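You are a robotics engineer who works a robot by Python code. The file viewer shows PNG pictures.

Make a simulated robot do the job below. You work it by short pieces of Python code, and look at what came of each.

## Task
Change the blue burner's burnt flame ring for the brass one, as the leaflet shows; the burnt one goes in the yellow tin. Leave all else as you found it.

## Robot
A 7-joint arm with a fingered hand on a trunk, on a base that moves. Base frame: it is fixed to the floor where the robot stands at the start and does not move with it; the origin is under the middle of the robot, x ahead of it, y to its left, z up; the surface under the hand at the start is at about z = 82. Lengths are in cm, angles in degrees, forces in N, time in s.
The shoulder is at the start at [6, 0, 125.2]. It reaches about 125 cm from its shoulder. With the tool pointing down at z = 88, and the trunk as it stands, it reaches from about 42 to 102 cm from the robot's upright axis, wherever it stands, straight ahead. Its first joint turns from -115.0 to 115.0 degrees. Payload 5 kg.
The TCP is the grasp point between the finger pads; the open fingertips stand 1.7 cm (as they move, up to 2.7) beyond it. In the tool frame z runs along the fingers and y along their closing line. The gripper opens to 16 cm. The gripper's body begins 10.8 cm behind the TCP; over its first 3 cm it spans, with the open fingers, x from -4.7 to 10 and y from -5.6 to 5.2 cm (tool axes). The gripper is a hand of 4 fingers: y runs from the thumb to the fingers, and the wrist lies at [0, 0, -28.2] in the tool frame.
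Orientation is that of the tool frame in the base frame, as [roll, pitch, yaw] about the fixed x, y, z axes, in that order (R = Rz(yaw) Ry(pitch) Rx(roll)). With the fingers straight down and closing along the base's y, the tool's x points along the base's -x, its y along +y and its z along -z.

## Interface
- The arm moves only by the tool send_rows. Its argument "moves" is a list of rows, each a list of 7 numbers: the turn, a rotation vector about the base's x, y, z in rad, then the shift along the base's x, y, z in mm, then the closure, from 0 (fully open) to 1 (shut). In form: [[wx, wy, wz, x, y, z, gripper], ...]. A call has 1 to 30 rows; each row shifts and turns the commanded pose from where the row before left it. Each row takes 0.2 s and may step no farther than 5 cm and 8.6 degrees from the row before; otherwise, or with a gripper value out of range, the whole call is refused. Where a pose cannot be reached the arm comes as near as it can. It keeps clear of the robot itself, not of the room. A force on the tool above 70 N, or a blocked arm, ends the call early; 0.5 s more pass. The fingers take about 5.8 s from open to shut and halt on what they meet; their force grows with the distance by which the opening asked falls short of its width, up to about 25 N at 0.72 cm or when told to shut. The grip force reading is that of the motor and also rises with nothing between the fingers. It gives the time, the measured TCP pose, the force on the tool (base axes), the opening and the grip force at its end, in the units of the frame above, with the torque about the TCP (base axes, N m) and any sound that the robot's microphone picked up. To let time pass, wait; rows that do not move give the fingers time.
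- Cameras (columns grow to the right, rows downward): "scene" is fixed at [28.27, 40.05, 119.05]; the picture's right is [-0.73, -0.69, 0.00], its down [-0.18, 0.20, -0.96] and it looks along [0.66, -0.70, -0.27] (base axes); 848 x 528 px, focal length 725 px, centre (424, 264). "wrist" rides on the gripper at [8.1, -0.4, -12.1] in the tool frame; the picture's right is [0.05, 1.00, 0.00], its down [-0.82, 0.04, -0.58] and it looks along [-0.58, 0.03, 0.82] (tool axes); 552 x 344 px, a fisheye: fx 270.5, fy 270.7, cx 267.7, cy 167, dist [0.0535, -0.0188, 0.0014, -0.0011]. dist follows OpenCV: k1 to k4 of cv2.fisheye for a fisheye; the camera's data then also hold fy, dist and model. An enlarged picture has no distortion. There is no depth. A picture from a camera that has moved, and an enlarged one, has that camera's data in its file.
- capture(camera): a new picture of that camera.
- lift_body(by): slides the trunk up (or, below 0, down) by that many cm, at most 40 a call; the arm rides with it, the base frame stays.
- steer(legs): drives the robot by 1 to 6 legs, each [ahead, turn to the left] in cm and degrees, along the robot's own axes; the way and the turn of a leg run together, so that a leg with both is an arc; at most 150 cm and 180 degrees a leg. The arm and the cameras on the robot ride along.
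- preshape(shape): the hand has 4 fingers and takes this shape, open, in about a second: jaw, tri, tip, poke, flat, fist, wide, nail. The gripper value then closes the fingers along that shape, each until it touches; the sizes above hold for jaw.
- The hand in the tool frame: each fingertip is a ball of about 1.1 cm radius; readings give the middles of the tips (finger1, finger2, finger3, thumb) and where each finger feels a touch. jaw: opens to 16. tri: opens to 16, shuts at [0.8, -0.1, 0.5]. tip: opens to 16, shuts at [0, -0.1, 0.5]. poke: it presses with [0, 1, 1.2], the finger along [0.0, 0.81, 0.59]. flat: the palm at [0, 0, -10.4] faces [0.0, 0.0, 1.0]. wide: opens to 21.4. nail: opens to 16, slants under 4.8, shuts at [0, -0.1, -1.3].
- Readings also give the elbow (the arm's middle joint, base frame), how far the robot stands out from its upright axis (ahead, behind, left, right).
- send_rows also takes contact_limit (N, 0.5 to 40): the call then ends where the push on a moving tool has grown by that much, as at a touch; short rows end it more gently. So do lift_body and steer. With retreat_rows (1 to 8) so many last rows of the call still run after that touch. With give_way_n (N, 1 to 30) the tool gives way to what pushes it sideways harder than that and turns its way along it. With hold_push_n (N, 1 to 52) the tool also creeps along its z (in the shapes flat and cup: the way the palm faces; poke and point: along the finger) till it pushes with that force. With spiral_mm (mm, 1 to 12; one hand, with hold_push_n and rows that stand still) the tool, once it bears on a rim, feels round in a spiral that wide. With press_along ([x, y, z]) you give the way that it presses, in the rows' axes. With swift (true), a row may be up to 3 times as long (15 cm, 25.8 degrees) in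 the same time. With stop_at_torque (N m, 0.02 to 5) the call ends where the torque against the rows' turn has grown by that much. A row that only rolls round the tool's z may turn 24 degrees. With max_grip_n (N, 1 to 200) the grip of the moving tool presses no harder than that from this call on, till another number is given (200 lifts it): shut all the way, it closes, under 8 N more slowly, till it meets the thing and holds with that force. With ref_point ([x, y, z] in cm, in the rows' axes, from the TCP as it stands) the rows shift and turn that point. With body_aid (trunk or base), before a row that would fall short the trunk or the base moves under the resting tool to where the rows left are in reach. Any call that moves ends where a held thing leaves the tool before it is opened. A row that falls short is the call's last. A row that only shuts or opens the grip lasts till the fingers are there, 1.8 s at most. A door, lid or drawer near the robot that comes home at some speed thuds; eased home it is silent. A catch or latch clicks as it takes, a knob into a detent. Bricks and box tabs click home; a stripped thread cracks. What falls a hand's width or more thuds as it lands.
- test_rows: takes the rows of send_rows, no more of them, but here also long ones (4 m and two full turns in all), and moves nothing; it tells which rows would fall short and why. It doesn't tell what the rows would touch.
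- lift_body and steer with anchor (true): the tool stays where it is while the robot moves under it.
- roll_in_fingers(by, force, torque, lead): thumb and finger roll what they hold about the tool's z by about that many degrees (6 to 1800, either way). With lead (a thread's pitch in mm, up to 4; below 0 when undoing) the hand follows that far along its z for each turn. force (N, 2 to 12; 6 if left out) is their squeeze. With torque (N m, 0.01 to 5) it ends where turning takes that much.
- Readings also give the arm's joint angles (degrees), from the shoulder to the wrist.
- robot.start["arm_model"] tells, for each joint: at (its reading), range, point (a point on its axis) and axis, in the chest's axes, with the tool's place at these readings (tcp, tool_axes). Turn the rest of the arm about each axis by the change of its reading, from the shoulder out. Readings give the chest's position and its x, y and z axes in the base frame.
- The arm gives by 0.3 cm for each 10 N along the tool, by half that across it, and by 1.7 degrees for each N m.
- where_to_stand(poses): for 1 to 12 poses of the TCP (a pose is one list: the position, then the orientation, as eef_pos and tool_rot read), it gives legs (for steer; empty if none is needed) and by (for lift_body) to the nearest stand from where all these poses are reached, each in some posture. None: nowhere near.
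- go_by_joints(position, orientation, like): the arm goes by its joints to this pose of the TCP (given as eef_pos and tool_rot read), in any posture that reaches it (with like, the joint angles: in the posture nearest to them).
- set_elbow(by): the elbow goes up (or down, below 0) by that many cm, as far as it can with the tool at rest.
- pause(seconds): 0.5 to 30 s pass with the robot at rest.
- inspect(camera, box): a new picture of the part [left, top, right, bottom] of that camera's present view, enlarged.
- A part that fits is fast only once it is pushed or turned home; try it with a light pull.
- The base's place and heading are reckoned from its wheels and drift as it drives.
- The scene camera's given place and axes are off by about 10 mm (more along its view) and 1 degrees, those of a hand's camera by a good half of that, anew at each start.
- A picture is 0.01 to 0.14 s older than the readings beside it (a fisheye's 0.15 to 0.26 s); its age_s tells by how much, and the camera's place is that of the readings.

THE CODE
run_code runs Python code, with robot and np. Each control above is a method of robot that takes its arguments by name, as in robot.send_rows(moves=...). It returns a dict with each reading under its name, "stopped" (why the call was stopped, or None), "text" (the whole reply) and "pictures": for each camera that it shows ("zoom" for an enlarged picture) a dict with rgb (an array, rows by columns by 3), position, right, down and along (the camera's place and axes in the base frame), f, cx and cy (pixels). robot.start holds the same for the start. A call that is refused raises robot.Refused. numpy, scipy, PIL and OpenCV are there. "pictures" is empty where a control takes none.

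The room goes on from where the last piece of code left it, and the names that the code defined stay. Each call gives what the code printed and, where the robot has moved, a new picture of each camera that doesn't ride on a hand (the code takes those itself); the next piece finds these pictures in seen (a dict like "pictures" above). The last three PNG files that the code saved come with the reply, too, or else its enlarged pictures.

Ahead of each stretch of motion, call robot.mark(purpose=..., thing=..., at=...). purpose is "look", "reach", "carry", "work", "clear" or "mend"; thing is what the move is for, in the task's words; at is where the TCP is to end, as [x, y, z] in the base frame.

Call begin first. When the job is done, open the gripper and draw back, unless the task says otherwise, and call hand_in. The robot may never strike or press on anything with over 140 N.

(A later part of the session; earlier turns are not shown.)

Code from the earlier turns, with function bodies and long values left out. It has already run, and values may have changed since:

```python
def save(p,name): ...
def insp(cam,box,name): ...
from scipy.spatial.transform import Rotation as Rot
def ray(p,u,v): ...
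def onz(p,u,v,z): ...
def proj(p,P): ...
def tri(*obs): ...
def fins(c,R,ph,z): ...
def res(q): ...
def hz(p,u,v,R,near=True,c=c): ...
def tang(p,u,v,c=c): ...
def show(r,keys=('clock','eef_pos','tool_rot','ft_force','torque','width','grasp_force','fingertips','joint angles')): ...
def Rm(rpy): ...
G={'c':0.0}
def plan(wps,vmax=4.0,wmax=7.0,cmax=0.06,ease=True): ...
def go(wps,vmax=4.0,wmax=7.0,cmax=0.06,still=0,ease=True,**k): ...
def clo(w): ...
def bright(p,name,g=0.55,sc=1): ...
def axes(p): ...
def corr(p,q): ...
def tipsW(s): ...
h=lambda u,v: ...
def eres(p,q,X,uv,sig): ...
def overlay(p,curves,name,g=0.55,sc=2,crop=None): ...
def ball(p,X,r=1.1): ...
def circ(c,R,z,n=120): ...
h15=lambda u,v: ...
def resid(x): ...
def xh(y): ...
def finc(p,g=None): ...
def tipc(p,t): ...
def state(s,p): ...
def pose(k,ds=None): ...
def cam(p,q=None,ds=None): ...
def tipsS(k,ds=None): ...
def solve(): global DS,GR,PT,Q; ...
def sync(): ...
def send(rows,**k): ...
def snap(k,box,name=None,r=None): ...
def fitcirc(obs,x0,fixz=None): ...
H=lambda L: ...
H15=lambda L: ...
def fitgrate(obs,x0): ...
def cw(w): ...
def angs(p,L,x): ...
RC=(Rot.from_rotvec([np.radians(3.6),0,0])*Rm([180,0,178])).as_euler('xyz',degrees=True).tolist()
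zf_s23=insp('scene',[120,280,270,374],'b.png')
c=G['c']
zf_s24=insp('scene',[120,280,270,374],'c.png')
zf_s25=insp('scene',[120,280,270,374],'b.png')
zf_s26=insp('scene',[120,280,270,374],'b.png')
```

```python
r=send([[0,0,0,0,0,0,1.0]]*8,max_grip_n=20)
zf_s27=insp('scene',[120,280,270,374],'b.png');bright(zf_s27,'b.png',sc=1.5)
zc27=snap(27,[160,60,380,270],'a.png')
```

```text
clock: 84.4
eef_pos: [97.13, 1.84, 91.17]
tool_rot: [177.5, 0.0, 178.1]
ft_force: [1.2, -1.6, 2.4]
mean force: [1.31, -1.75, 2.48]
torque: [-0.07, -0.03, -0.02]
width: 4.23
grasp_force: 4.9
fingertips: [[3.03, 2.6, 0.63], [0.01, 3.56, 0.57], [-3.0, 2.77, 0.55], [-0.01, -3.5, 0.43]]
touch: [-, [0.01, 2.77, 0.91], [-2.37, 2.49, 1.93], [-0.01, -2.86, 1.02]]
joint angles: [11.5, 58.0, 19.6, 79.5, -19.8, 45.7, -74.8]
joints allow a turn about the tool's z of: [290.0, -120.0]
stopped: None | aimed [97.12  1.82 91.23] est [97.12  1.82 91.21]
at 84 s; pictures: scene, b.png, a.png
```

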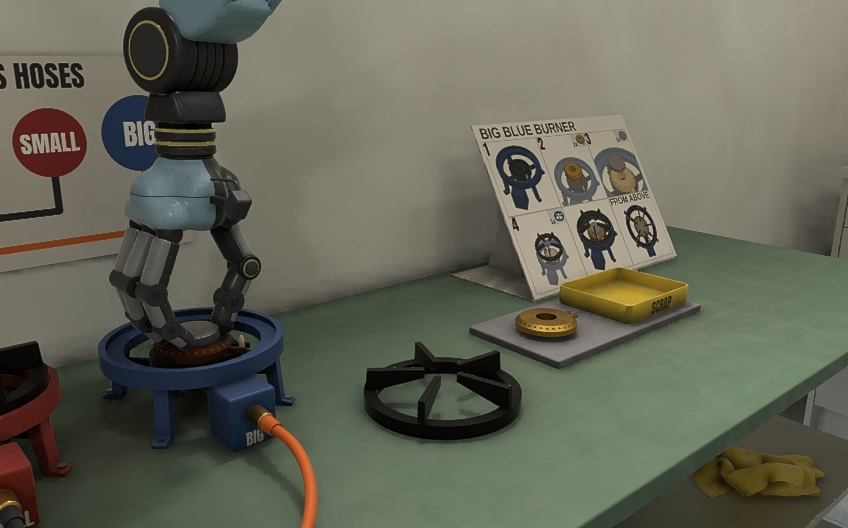

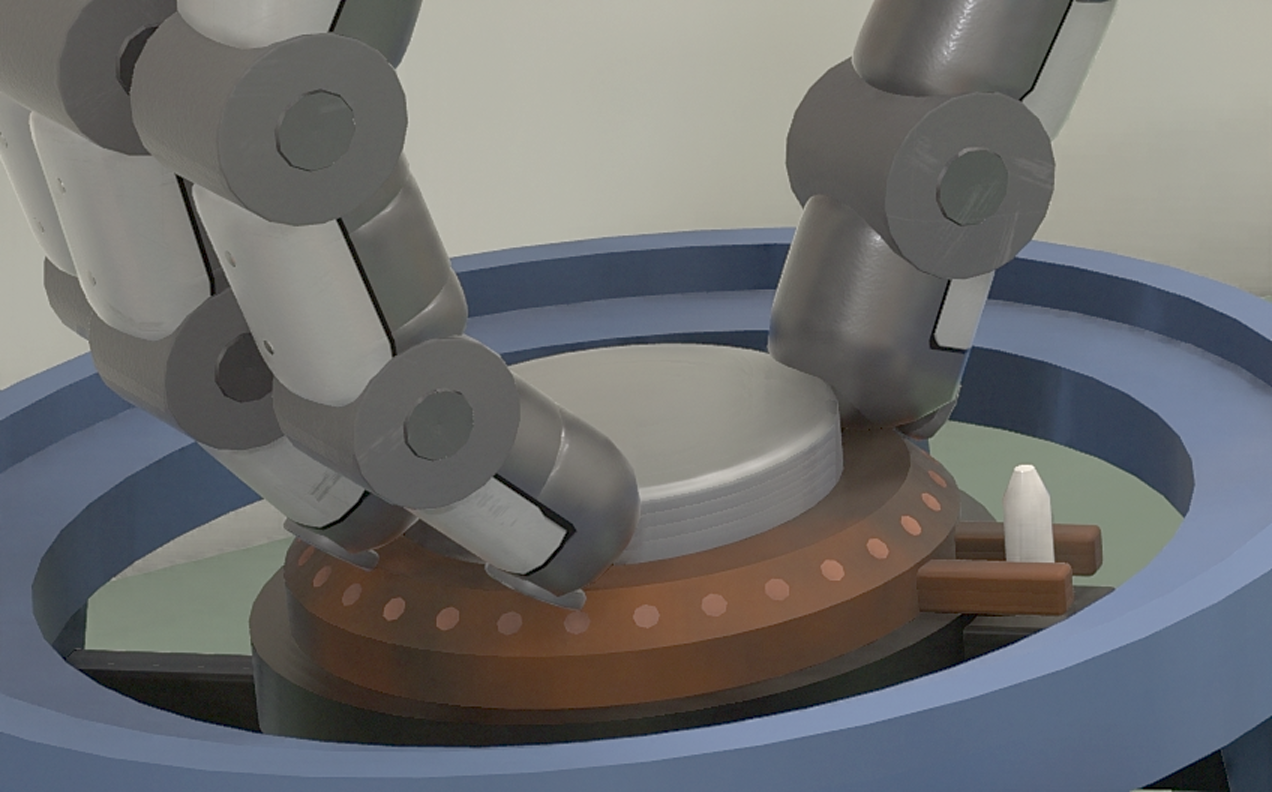

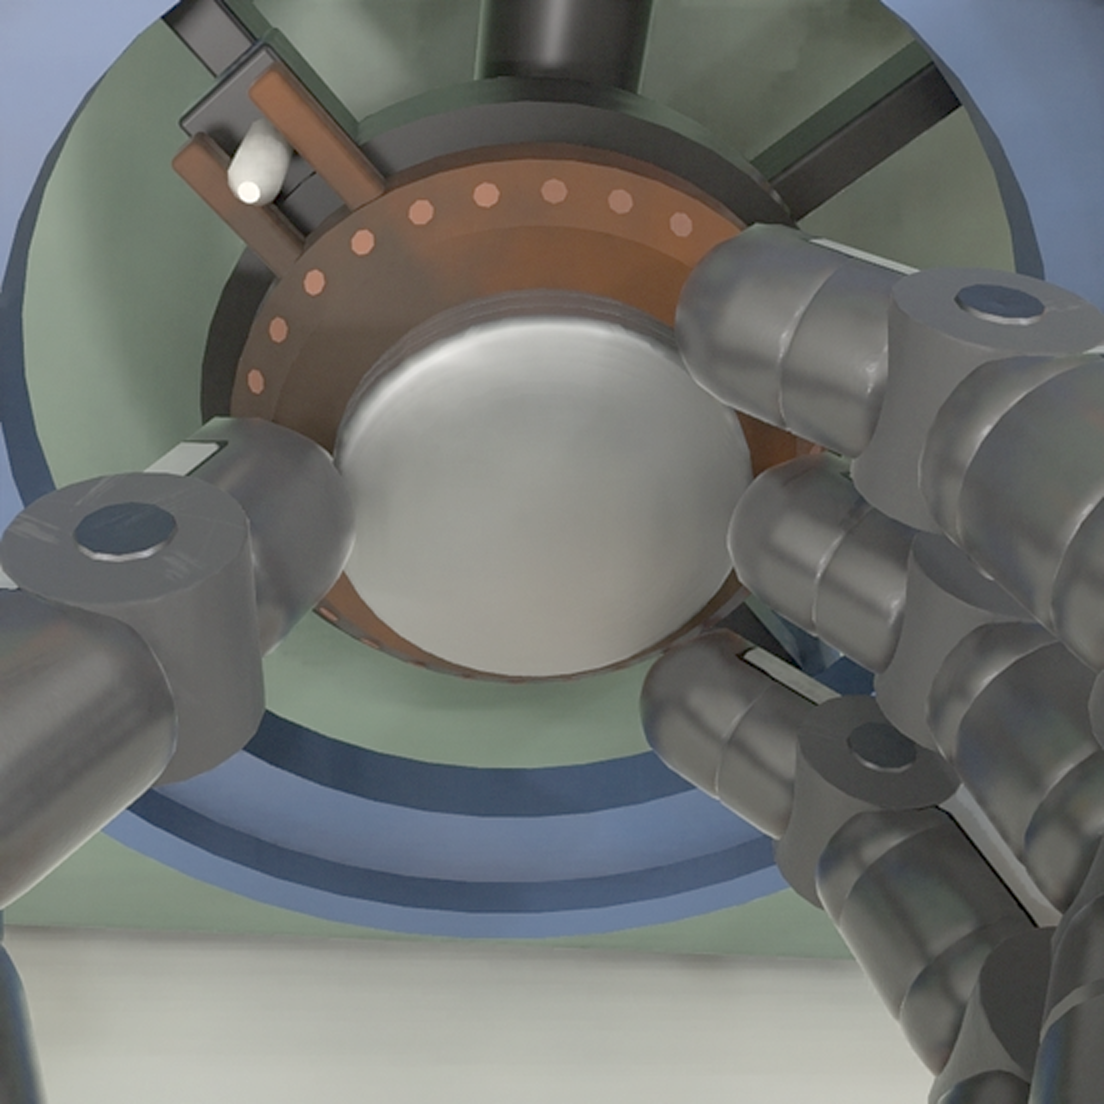

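```python
r=send([[0,0,0,0,-0.3,1.2,1.0]]+[[0,0,0,0,0,0,1.0]]*5,max_grip_n=12)
zf_s28=insp('scene',[120,280,270,374],'b.png');bright(zf_s28,'b.png',sc=1.5)
```

```text
clock: 85.7
eef_pos: [97.14, 1.82, 91.2]
tool_rot: [177.5, -0.1, 178.1]
ft_force: [-0.1, -1.5, 1.6]
mean force: [0.1, -1.38, 1.13]
torque: [-0.01, -0.01, 0.0]
width: 4.21
grasp_force: 4.8
fingertips: [[3.03, 2.6, 0.63], [0.01, 3.56, 0.57], [-3.0, 2.77, 0.55], [-0.01, -3.5, 0.43]]
touch: [-, [-0.04, 2.78, 0.87], [-2.36, 2.61, 1.94], [-0.04, -2.73, 0.9]]
joint angles: [11.6, 58.0, 19.7, 79.4, -19.7, 45.8, -74.9]
joints allow a turn about the tool's z of: [290.0, -120.0]
stopped: None | aimed [97.12  1.79 91.33] est [97.13  1.8  91.29]
at 86 s; pictures: scene, b.png
```

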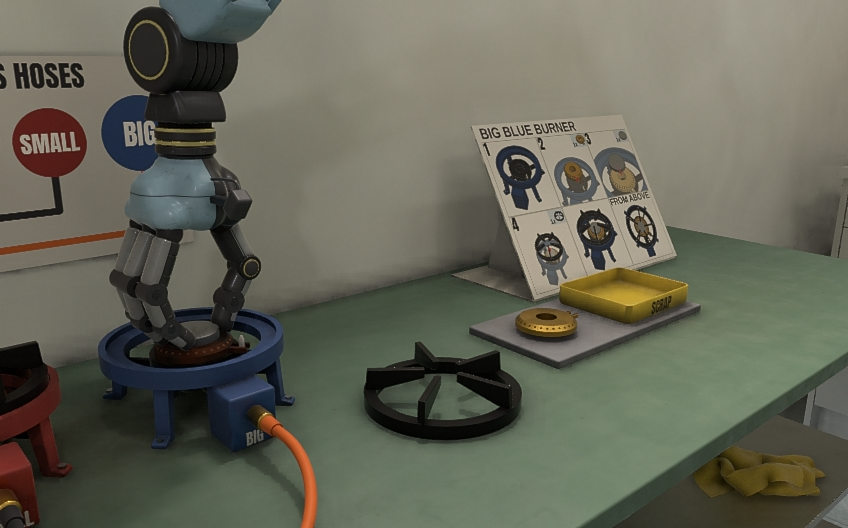

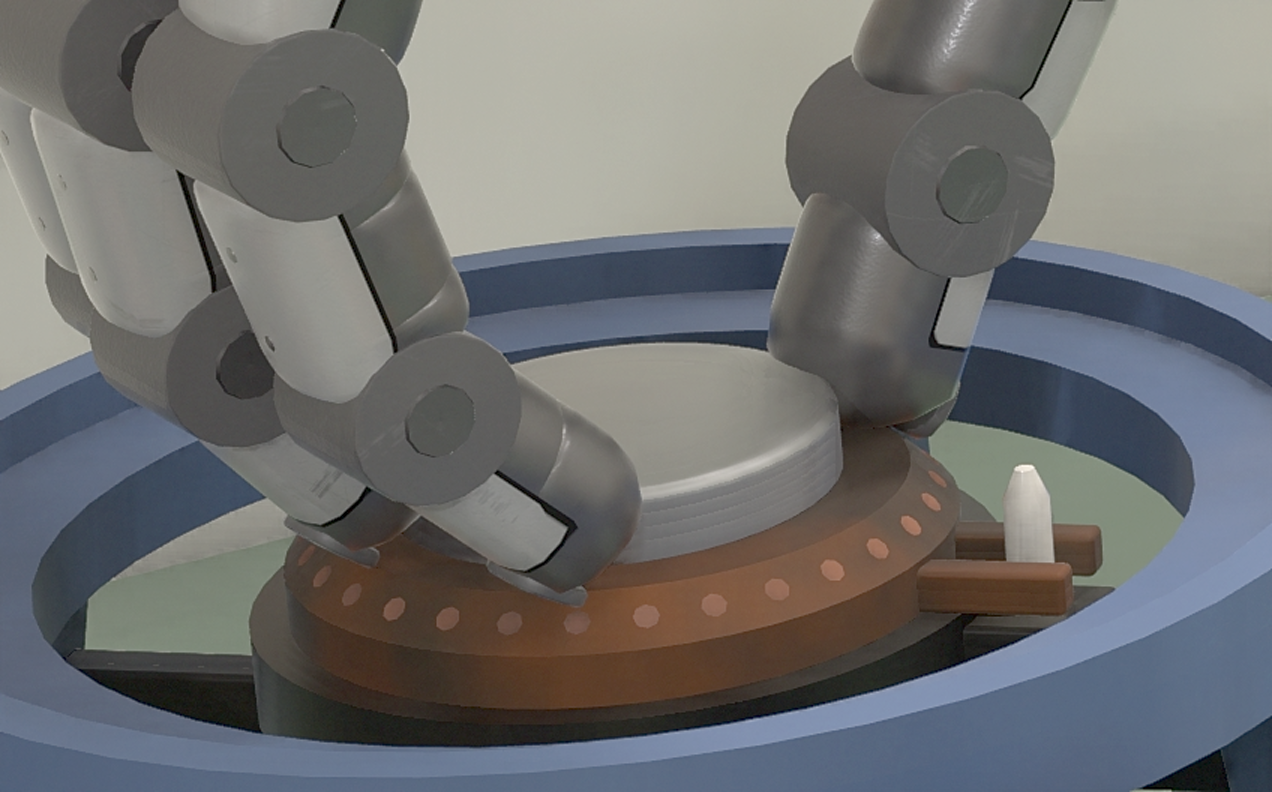

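```python
r=send([[0,0,0,0,-0.3,0.8,1.0],[0,0,0,0,0,0.8,1.0]]+[[0,0,0,0,0,0,1.0]]*5)
zf_s29=insp('scene',[120,280,270,374],'b.png');bright(zf_s29,'b.png',sc=1.5)
```

```text
clock: 87.6
eef_pos: [97.09, 1.75, 91.36]
tool_rot: [177.5, -0.1, 178.1]
ft_force: [-0.3, -2.5, 0.6]
mean force: [-0.25, -2.2, 0.13]
torque: [0.01, 0.02, 0.02]
width: 3.85
grasp_force: 12.7
fingertips: [[3.01, 2.11, 0.48], [0.0, 3.69, 0.68], [-2.99, 2.17, 0.49], [0.0, -3.31, 0.43]]
touch: [[2.3, 1.65, 0.84], [0.02, 2.93, 1.09], [-2.26, 1.68, 0.86], [0.01, -2.3, 0.59]]
joint angles: [11.7, 58.0, 19.7, 79.4, -19.7, 46.0, -75.0]
joints allow a turn about the tool's z of: [290.0, -120.0]
stopped: None | aimed [97.13  1.77 91.45] est [97.12  1.76 91.43]
at 88 s; pictures: scene, b.png
```

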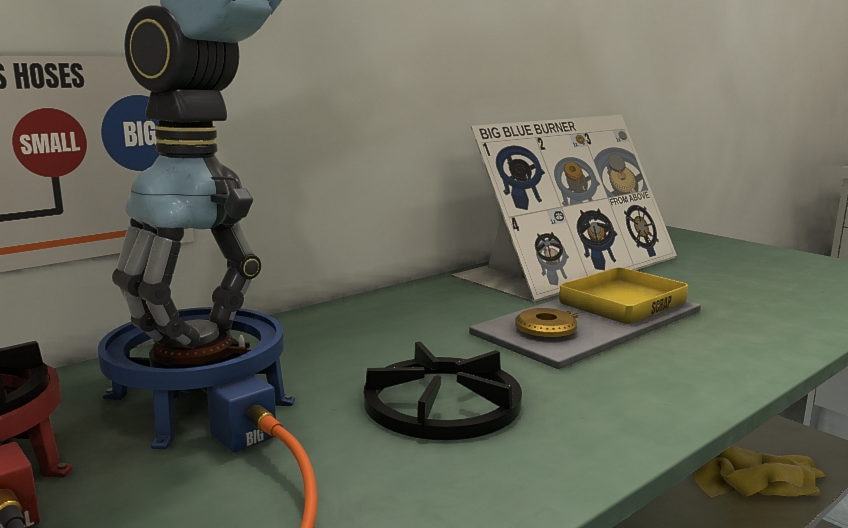

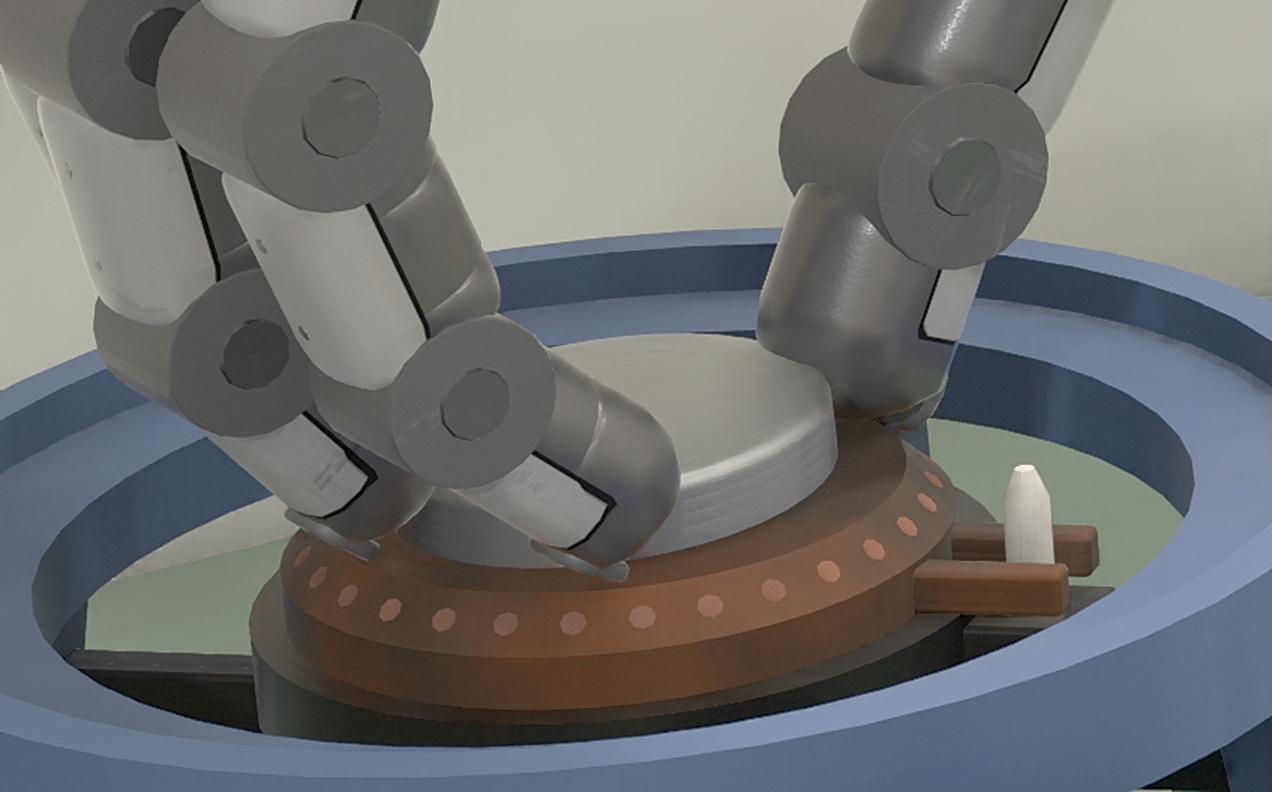

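```python
r=send([[0,0,0,0,-1.2,0,1.0],[float(np.radians(0.4)),0,0,0,-0.3,0.7,1.0],[float(np.radians(0.4)),0,0,0,0,0.7,1.0]]+[[0,0,0,0,0,0,1.0]]*5)
zf_s30=insp('scene',[120,280,270,374],'b.png');bright(zf_s30,'b.png',sc=1.5)
```

```text
clock: 89.7
eef_pos: [97.22, 1.58, 91.62]
tool_rot: [176.2, 0.0, 178.1]
ft_force: [-0.1, -2.6, 4.9]
mean force: [0.25, -1.2, 4.03]
torque: [0.19, 0.01, 0.02]
width: 3.47
grasp_force: 9.8
fingertips: [[3.01, 2.11, 0.48], [0.06, 3.5, 0.55], [-2.99, 2.17, 0.49], [0.0, -3.0, 0.35]]
touch: [[2.34, 1.78, 1.18], [0.0, 3.12, 1.48], -, [-0.03, -2.13, 0.67]]
joint angles: [12.7, 57.8, 20.5, 79.5, -19.1, 45.9, -75.9]
joints allow a turn about the tool's z of: [300.0, -120.0]
stopped: None | aimed [97.12  1.61 91.57] est [97.15  1.6  91.58]
at 90 s; pictures: scene, b.png
```

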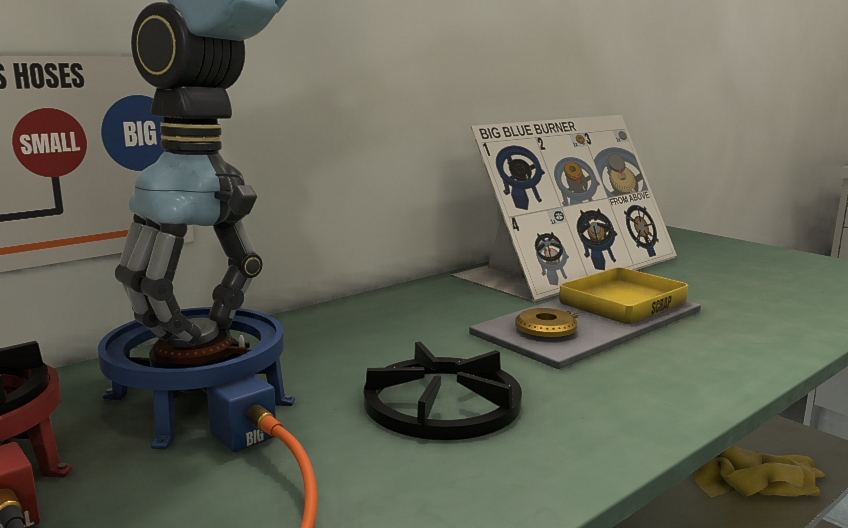

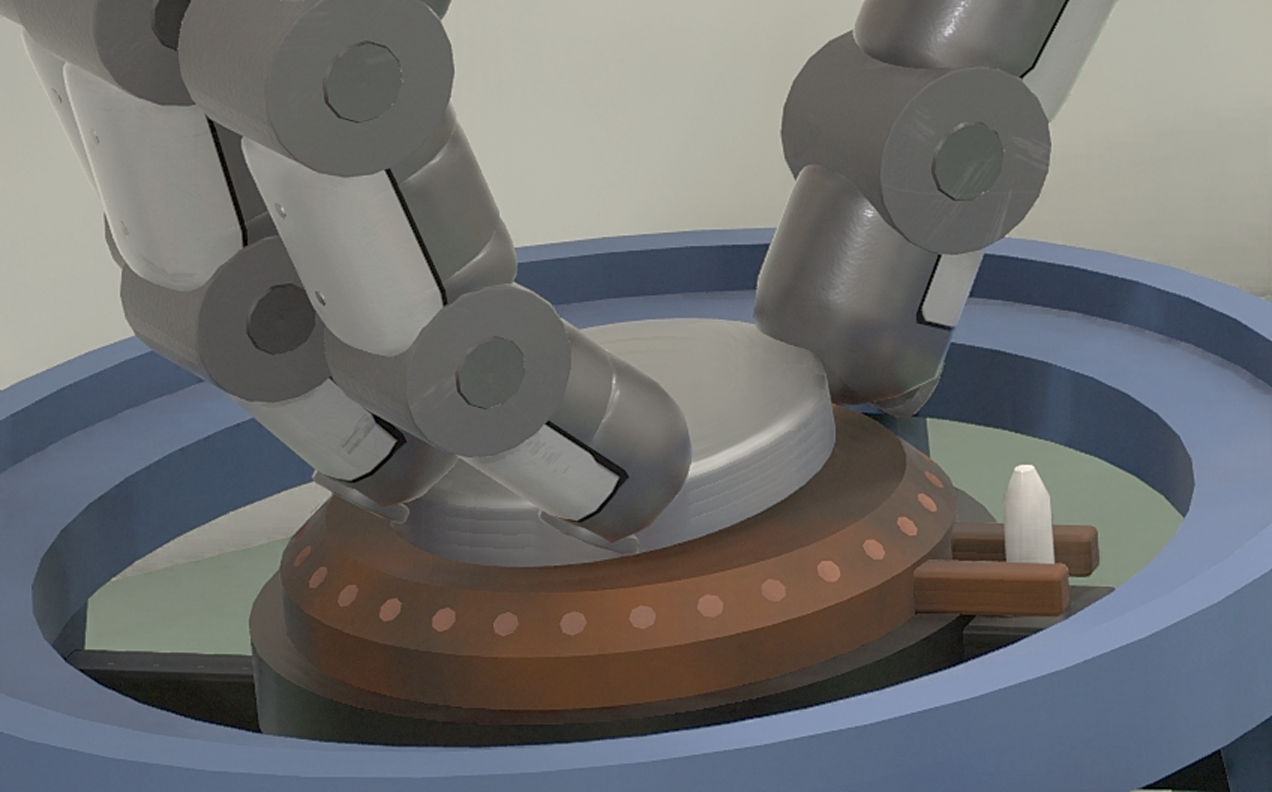

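```python
robot.mark(purpose='mend',thing='burner cap',at=[97.1,1.95,93.0])
c=clo(5.6)
r=send([[0,0,0,0,0.7,-2.5,clo(4.0)],[0,0,0,0,0,0,c]])
RC=(Rot.from_rotvec([np.radians(1.8),0,0])*Rm([180,0,178])).as_euler('xyz',degrees=True).tolist()
r=go([([97.12,2.0,92.9],RC,None)],vmax=0.8,ease=False)
r=show(robot.preshape(shape='tip'));G['c']=0.0;sync()
robot.mark(purpose='reach',thing='burner cap',at=[97.12,2.05,91.0])
c=clo(5.4)
r=send([[0,0,0,0,0,0,clo(11)],[0,0,0,0,0,0,clo(6.5)],[0,0,0,0,0,-3,c],[0,0,0,0,0,-4,c],[0,0,0,0,0,-3,c],[0,0,0,0,0,-2,c]])
zf_s31=insp('scene',[120,280,270,374],'b.png');bright(zf_s31,'b.png',sc=1.5)
zc31=snap(31,[160,60,380,270],'a.png')
```

```text
clock: 90.9
eef_pos: [97.23, 1.66, 91.27]
tool_rot: [176.5, -0.2, 178.1]
ft_force: [-1.3, -0.2, -0.3]
torque: [0.0, 0.0, 0.01]
width: 5.69
grasp_force: 0.1
fingertips: [[2.96, 3.75, 0.59], [-0.03, 3.92, 0.58], [-3.01, 3.78, 0.71], [-0.01, -4.06, 0.44]]
joint angles: [12.3, 58.1, 20.3, 79.4, -19.3, 45.8, -75.6]
joints allow a turn about the tool's z of: [300.0, -120.0]
stopped: None | aimed [97.15  1.67 91.33] est [97.17  1.67 91.31] 

clock: 92.0
eef_pos: [97.13, 1.93, 92.86]
tool_rot: [178.2, 0.0, 178.1]
ft_force: [-0.8, 0.1, -0.6]
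torque: [-0.01, 0.04, 0.05]
width: 5.64
grasp_force: 0.0
fingertips: [[2.96, 3.75, 0.59], [-0.01, 3.86, 0.72], [-3.01, 3.78, 0.71], [-0.01, -4.06, 0.44]]
joint angles: [11.1, 56.6, 19.4, 79.8, -19.8, 46.8, -74.3]
joints allow a turn about the tool's z of: [290.0, -120.0]
stopped: None | aimed [97.12  2.   92.9 ] est [97.12  1.98 92.89] 

clock: 92.9
eef_pos: [97.12, 1.96, 92.84]
tool_rot: [178.2, 0.0, 178.1]
ft_force: [-0.4, 0.9, 0.1]
torque: [-0.02, -0.01, 0.01]
width: 15.82
grasp_force: 0.1
shape: tip
fingertips: [[3.02, 12.16, -1.28], [0.01, 8.95, 0.58], [-2.92, 11.91, -0.91], [-0.01, -8.92, 0.64]]
joint angles: [11.1, 56.6, 19.5, 79.8, -19.8, 46.8, -74.3]
elbow: [61.57, -7.03, 149.19]
trunk travel left (down, up): [-60.7, 38.3]
robot x, y, heading: [12.01, -0.05, 0.0]
stands out: [91.4, 31.0, 35.0, 35.0]
chest position: [11.83, 0.01, 125.19]
chest axes: [[1.0, 0.0007, -0.0001], [-0.0007, 1.0, 0.0], [0.0001, 0.0, 1.0]]
clock: 97.0
eef_pos: [97.08, 1.95, 91.61]
tool_rot: [178.2, 0.0, 178.1]
ft_force: [0.3, 0.1, -0.6]
torque: [0.01, -0.01, 0.02]
width: 5.52
grasp_force: 0.0
fingertips: [[2.98, 12.47, -1.52], [-0.02, 3.72, 0.56], [-2.97, 12.41, -1.46], [0.03, -3.97, 0.42]]
joint angles: [10.9, 57.6, 19.2, 79.5, -20.0, 46.1, -74.2]
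joints allow a turn about the tool's z of: [290.0, -120.0]
stopped: None | aimed [97.12  1.98 91.69] est [97.11  1.97 91.66]
at 97 s; pictures: scene, b.png, a.png
```

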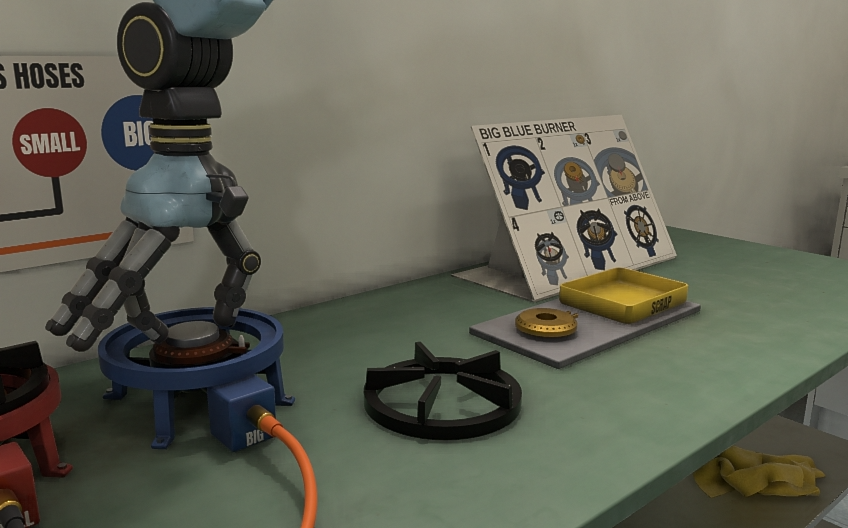

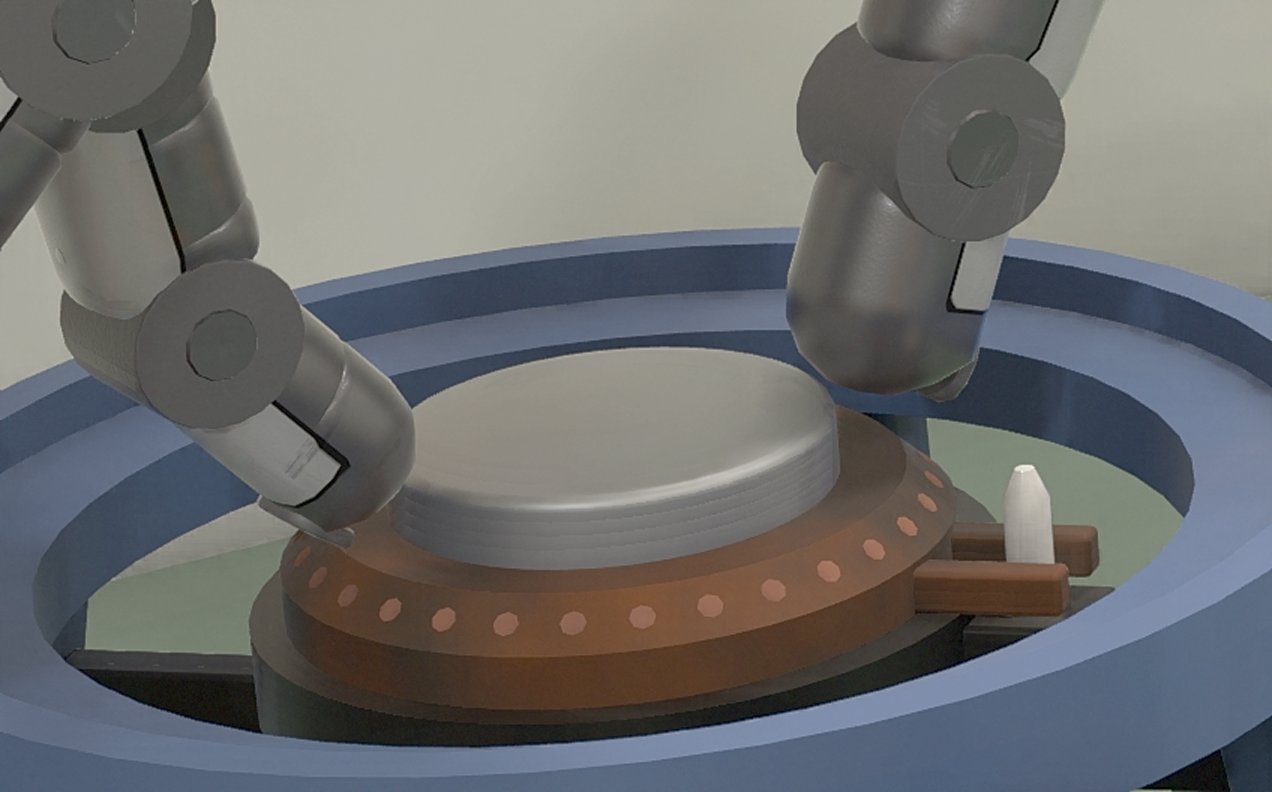

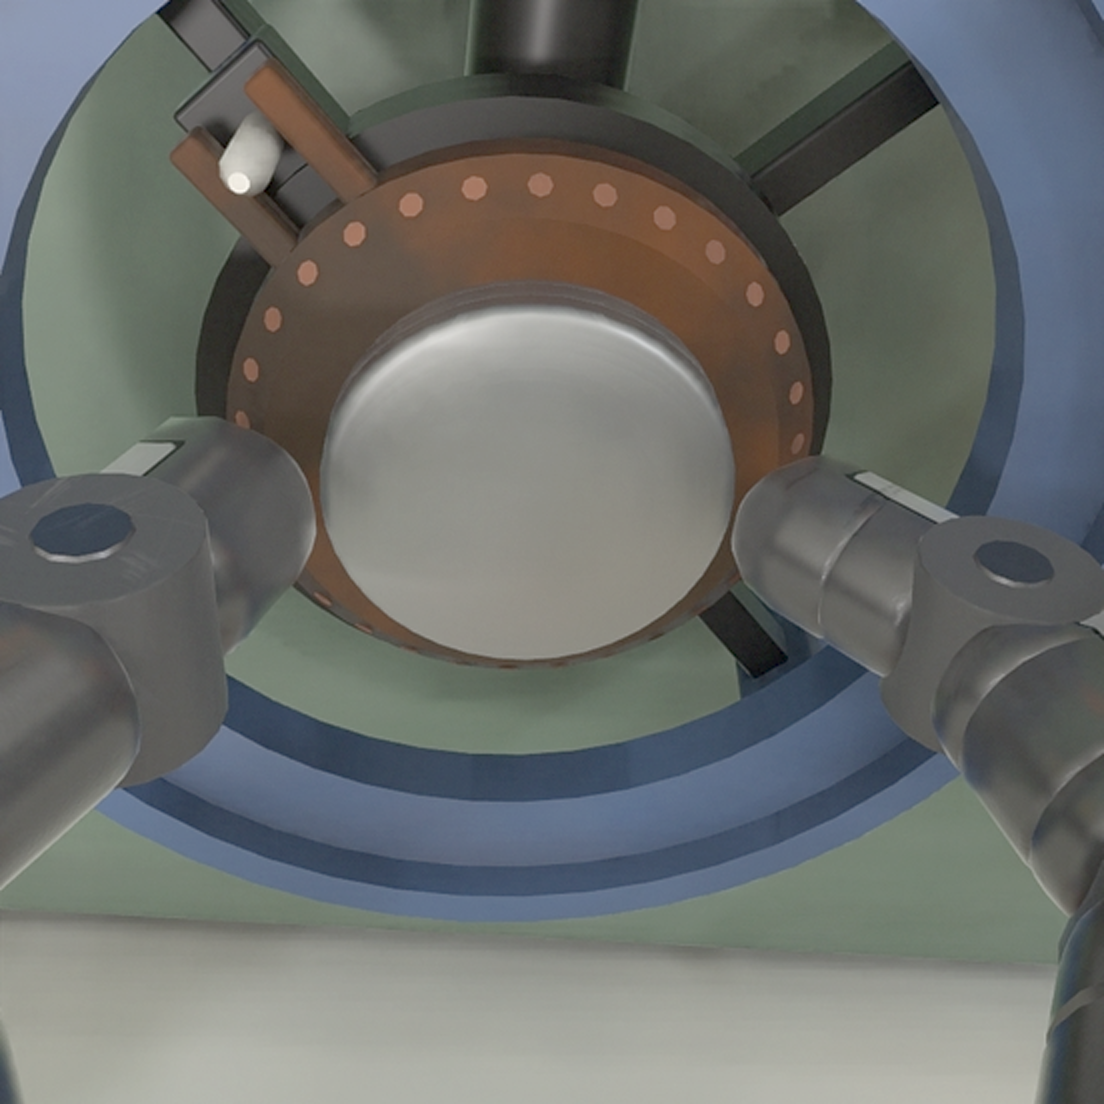

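```python
c=G['c']
r=send([[0,0,0,0.2,0.9,-2.5,c],[0,0,0,0.2,0.7,-2.5,c],[0,0,0,0,0,-2.0,c],[0,0,0,0,0,-1.5,c],[0,0,0,0,0,-1.0,c],[0,0,0,0,0,0,c]])
zf_s32=insp('scene',[120,280,270,374],'c.png');bright(zf_s32,'c.png',sc=1.5)
r=send([[0,0,0,0,0,0,clo(3.0)]]*4,max_grip_n=14)
zf_s33=insp('scene',[120,280,270,374],'b.png');bright(zf_s33,'b.png',sc=1.5)
zc33=snap(33,[160,60,380,270],'a.png')
```

```text
clock: 98.3
eef_pos: [97.12, 2.23, 91.05]
tool_rot: [178.5, 0.1, 178.0]
ft_force: [0.1, -1.5, 6.4]
torque: [-0.23, 0.02, 0.05]
width: 5.52
grasp_force: 0.0
fingertips: [[2.98, 12.47, -1.52], [-0.06, 3.74, 0.55], [-2.98, 12.5, -1.49], [0.01, -3.99, 0.36]]
touch: [-, -, -, [0.0, -3.66, 1.35]]
joint angles: [10.4, 58.1, 18.8, 79.4, -20.3, 45.7, -73.7]
joints allow a turn about the tool's z of: [290.0, -120.0]
stopped: None | aimed [97.15  2.13 90.71] est [97.14  2.16 90.82] 

clock: 99.7
eef_pos: [97.12, 2.23, 91.1]
tool_rot: [178.3, 0.1, 178.0]
ft_force: [0.0, -1.9, 7.3]
mean force: [-0.09, -1.82, 7.23]
torque: [-0.09, 0.01, -0.04]
width: 5.16
grasp_force: 5.2
fingertips: [[2.96, 11.5, -0.65], [0.0, 3.56, 0.64], [-2.99, 11.5, -0.73], [0.01, -3.99, 0.36]]
touch: [-, [0.66, 3.51, 1.76], -, [0.04, -3.45, 1.19]]
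joint angles: [10.5, 58.0, 18.9, 79.4, -20.2, 45.7, -73.8]
joints allow a turn about the tool's z of: [290.0, -120.0]
stopped: None | aimed [97.14  2.16 90.82] est [97.13  2.18 90.9 ]
at 100 s; pictures: scene, c.png, b.png, a.png
```

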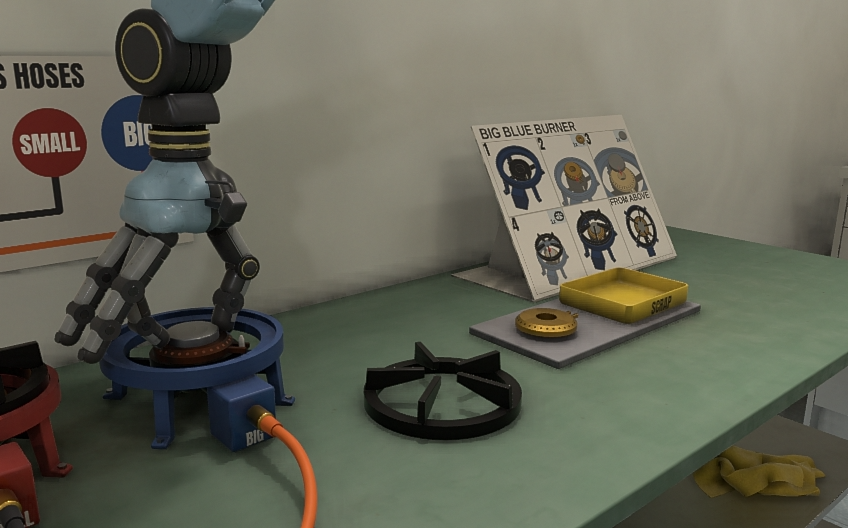

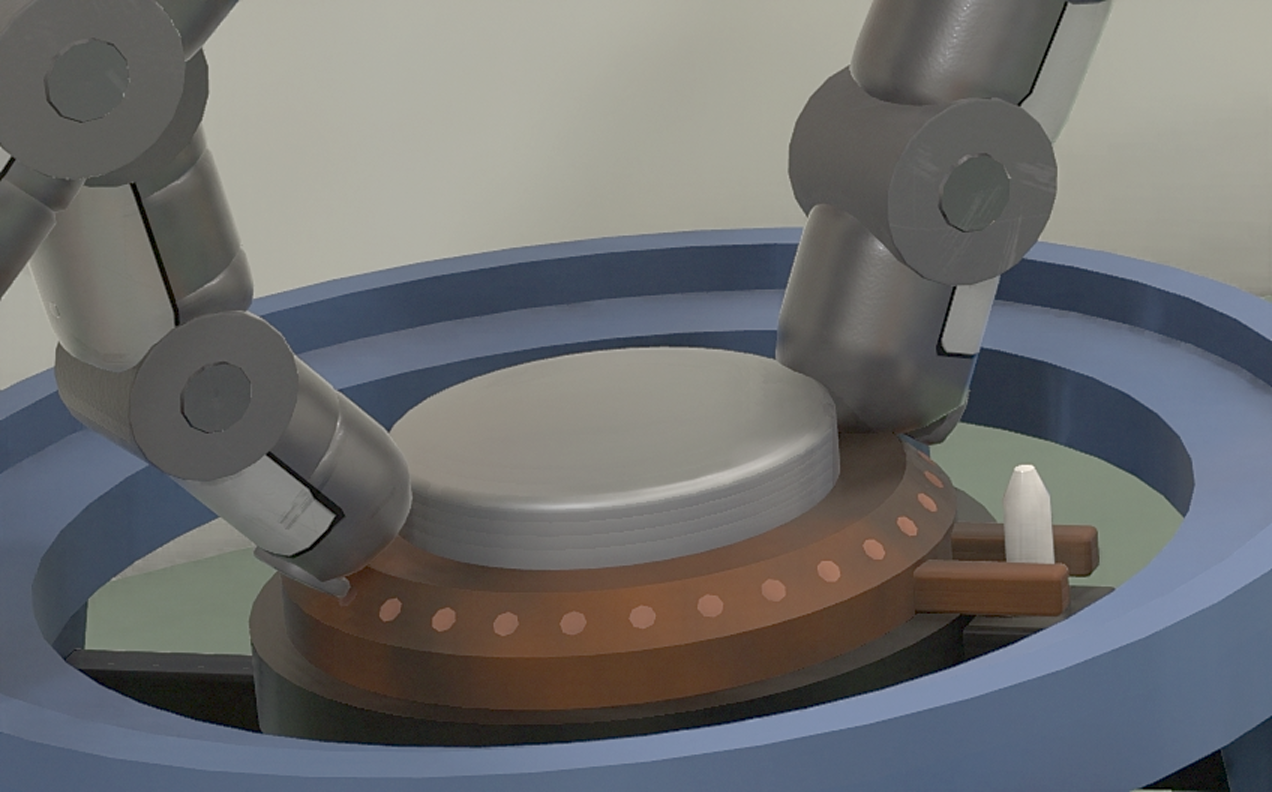

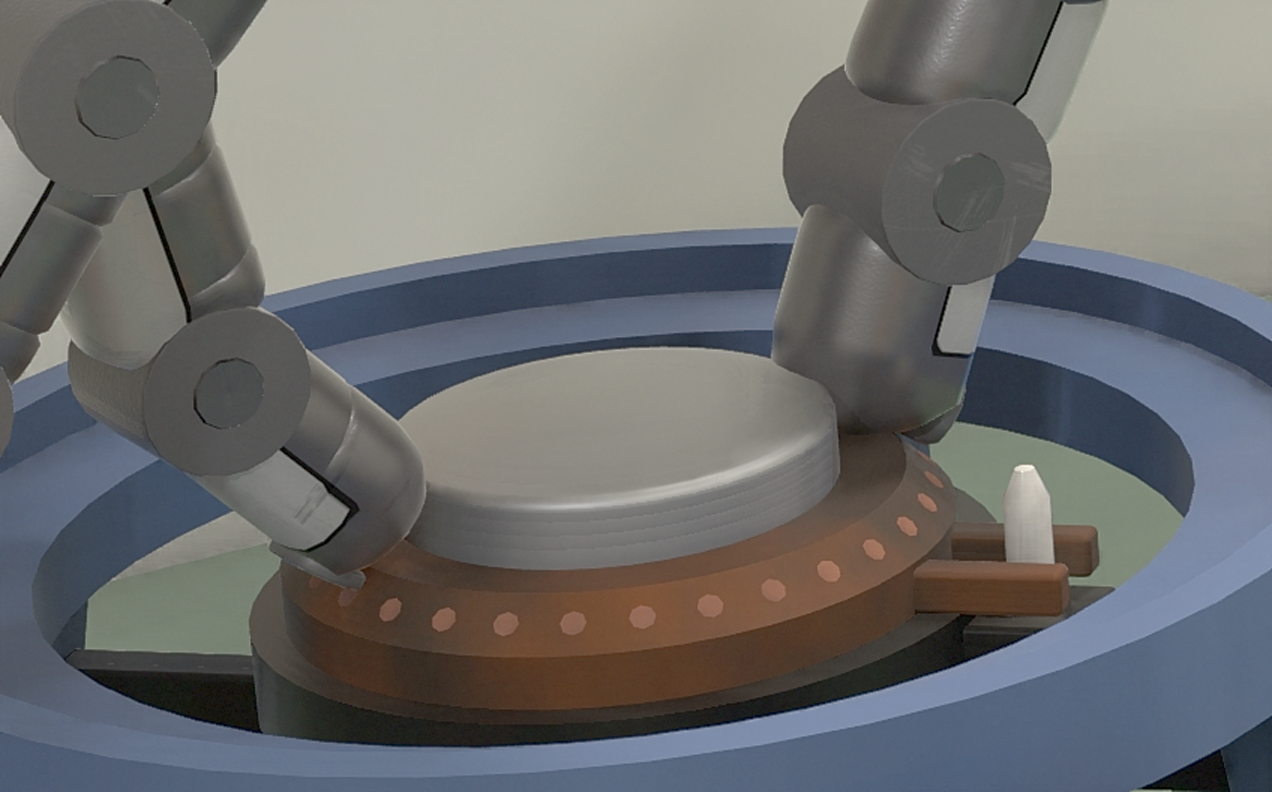

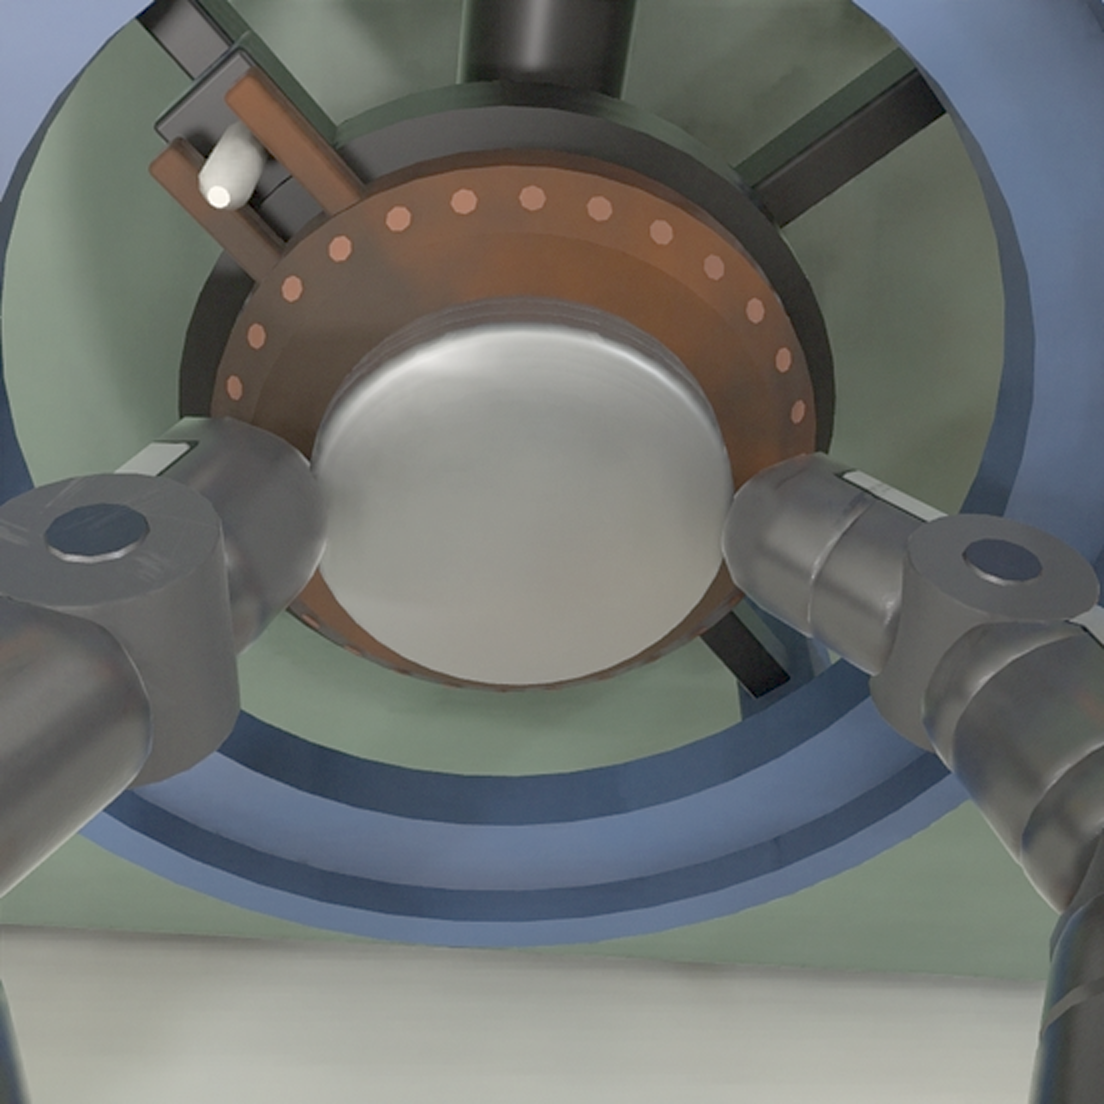

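```python
robot.mark(purpose='carry',thing='burner cap',at=[95,-18,84.3])
c=G['c']
r=send([[0,0,0,0,-0.1,0.6,c]]*6+[[0,0,0,0,0,0,c]]*4)
zf_s34=insp('scene',[120,280,270,374],'b.png');bright(zf_s34,'b.png',sc=1.5)
```

```text
clock: 101.8
eef_pos: [97.1, 2.14, 91.14]
tool_rot: [178.2, 0.1, 178.0]
ft_force: [1.4, 1.4, 3.0]
mean force: [0.97, 0.87, 2.63]
torque: [0.01, -0.02, -0.02]
width: 5.04
grasp_force: 4.8
fingertips: [[3.0, 11.37, -0.61], [0.0, 3.56, 0.64], [-3.06, 11.31, -0.6], [-0.05, -3.77, 0.41]]
touch: [-, [0.6, 3.25, 1.67], -, [-0.05, -3.16, 1.05]]
joint angles: [10.7, 58.0, 19.0, 79.4, -20.1, 45.7, -73.9]
joints allow a turn about the tool's z of: [290.0, -120.0]
stopped: None | aimed [97.13  2.12 91.26] est [97.12  2.13 91.22]
at 102 s; pictures: scene, b.png
```

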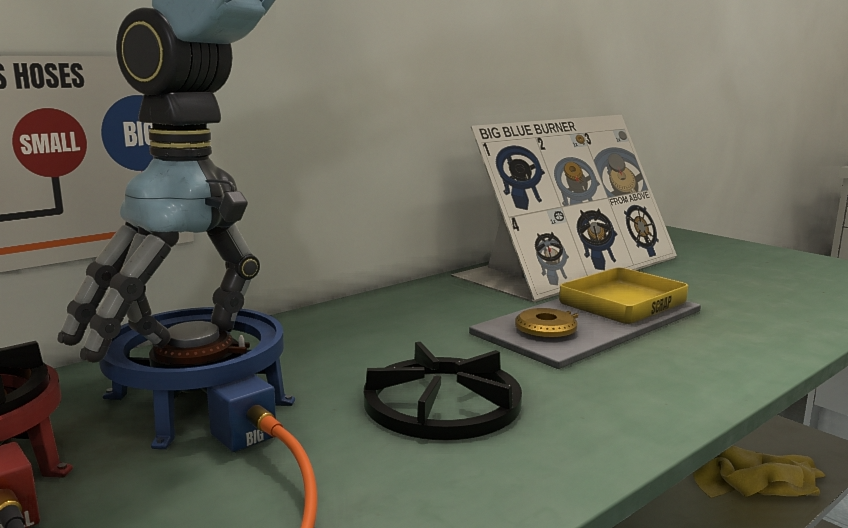

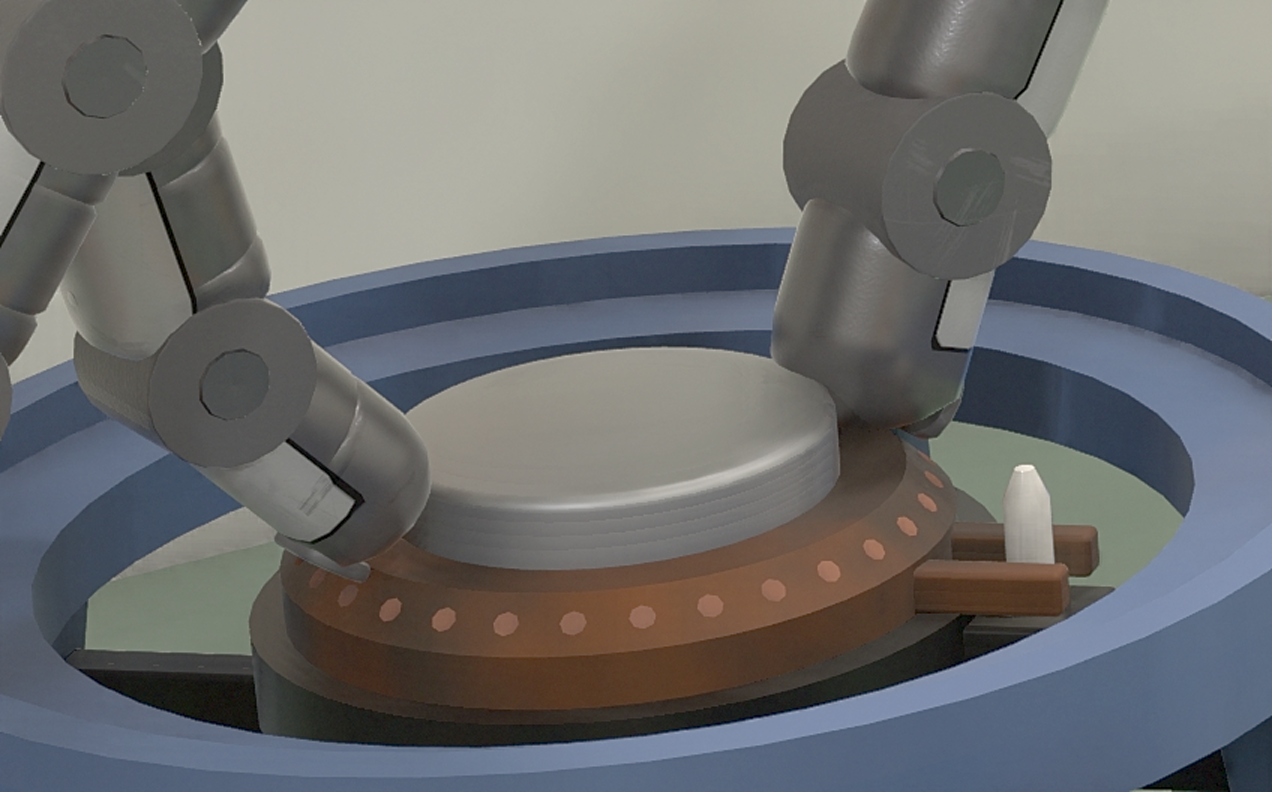

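```python
r=send([[0,0,0,0.1,0.5,0.3,c]]*2+[[0,0,0,0,0,0.3,c]]*2+[[0,0,0,0,0,0,c]]*5)
zf_s35=insp('scene',[120,280,270,374],'b.png');bright(zf_s35,'b.png',sc=1.5)
```

```text
clock: 103.8
eef_pos: [97.07, 2.19, 91.19]
tool_rot: [178.2, 0.0, 178.0]
ft_force: [1.7, -0.2, 2.7]
mean force: [1.47, -1.7, 1.87]
torque: [0.01, -0.03, -0.03]
width: 5.04
grasp_force: 5.1
fingertips: [[3.02, 11.47, -0.76], [0.03, 3.35, 0.63], [-3.06, 11.31, -0.6], [-0.05, -3.77, 0.41]]
touch: [-, [0.38, 3.06, 1.47], -, [0.03, -2.87, 0.83]]
joint angles: [10.6, 57.9, 19.0, 79.5, -20.1, 45.8, -73.9]
joints allow a turn about the tool's z of: [290.0, -120.0]
stopped: None | aimed [97.14  2.23 91.34] est [97.12  2.22 91.3 ]
at 104 s; pictures: scene, b.png
```

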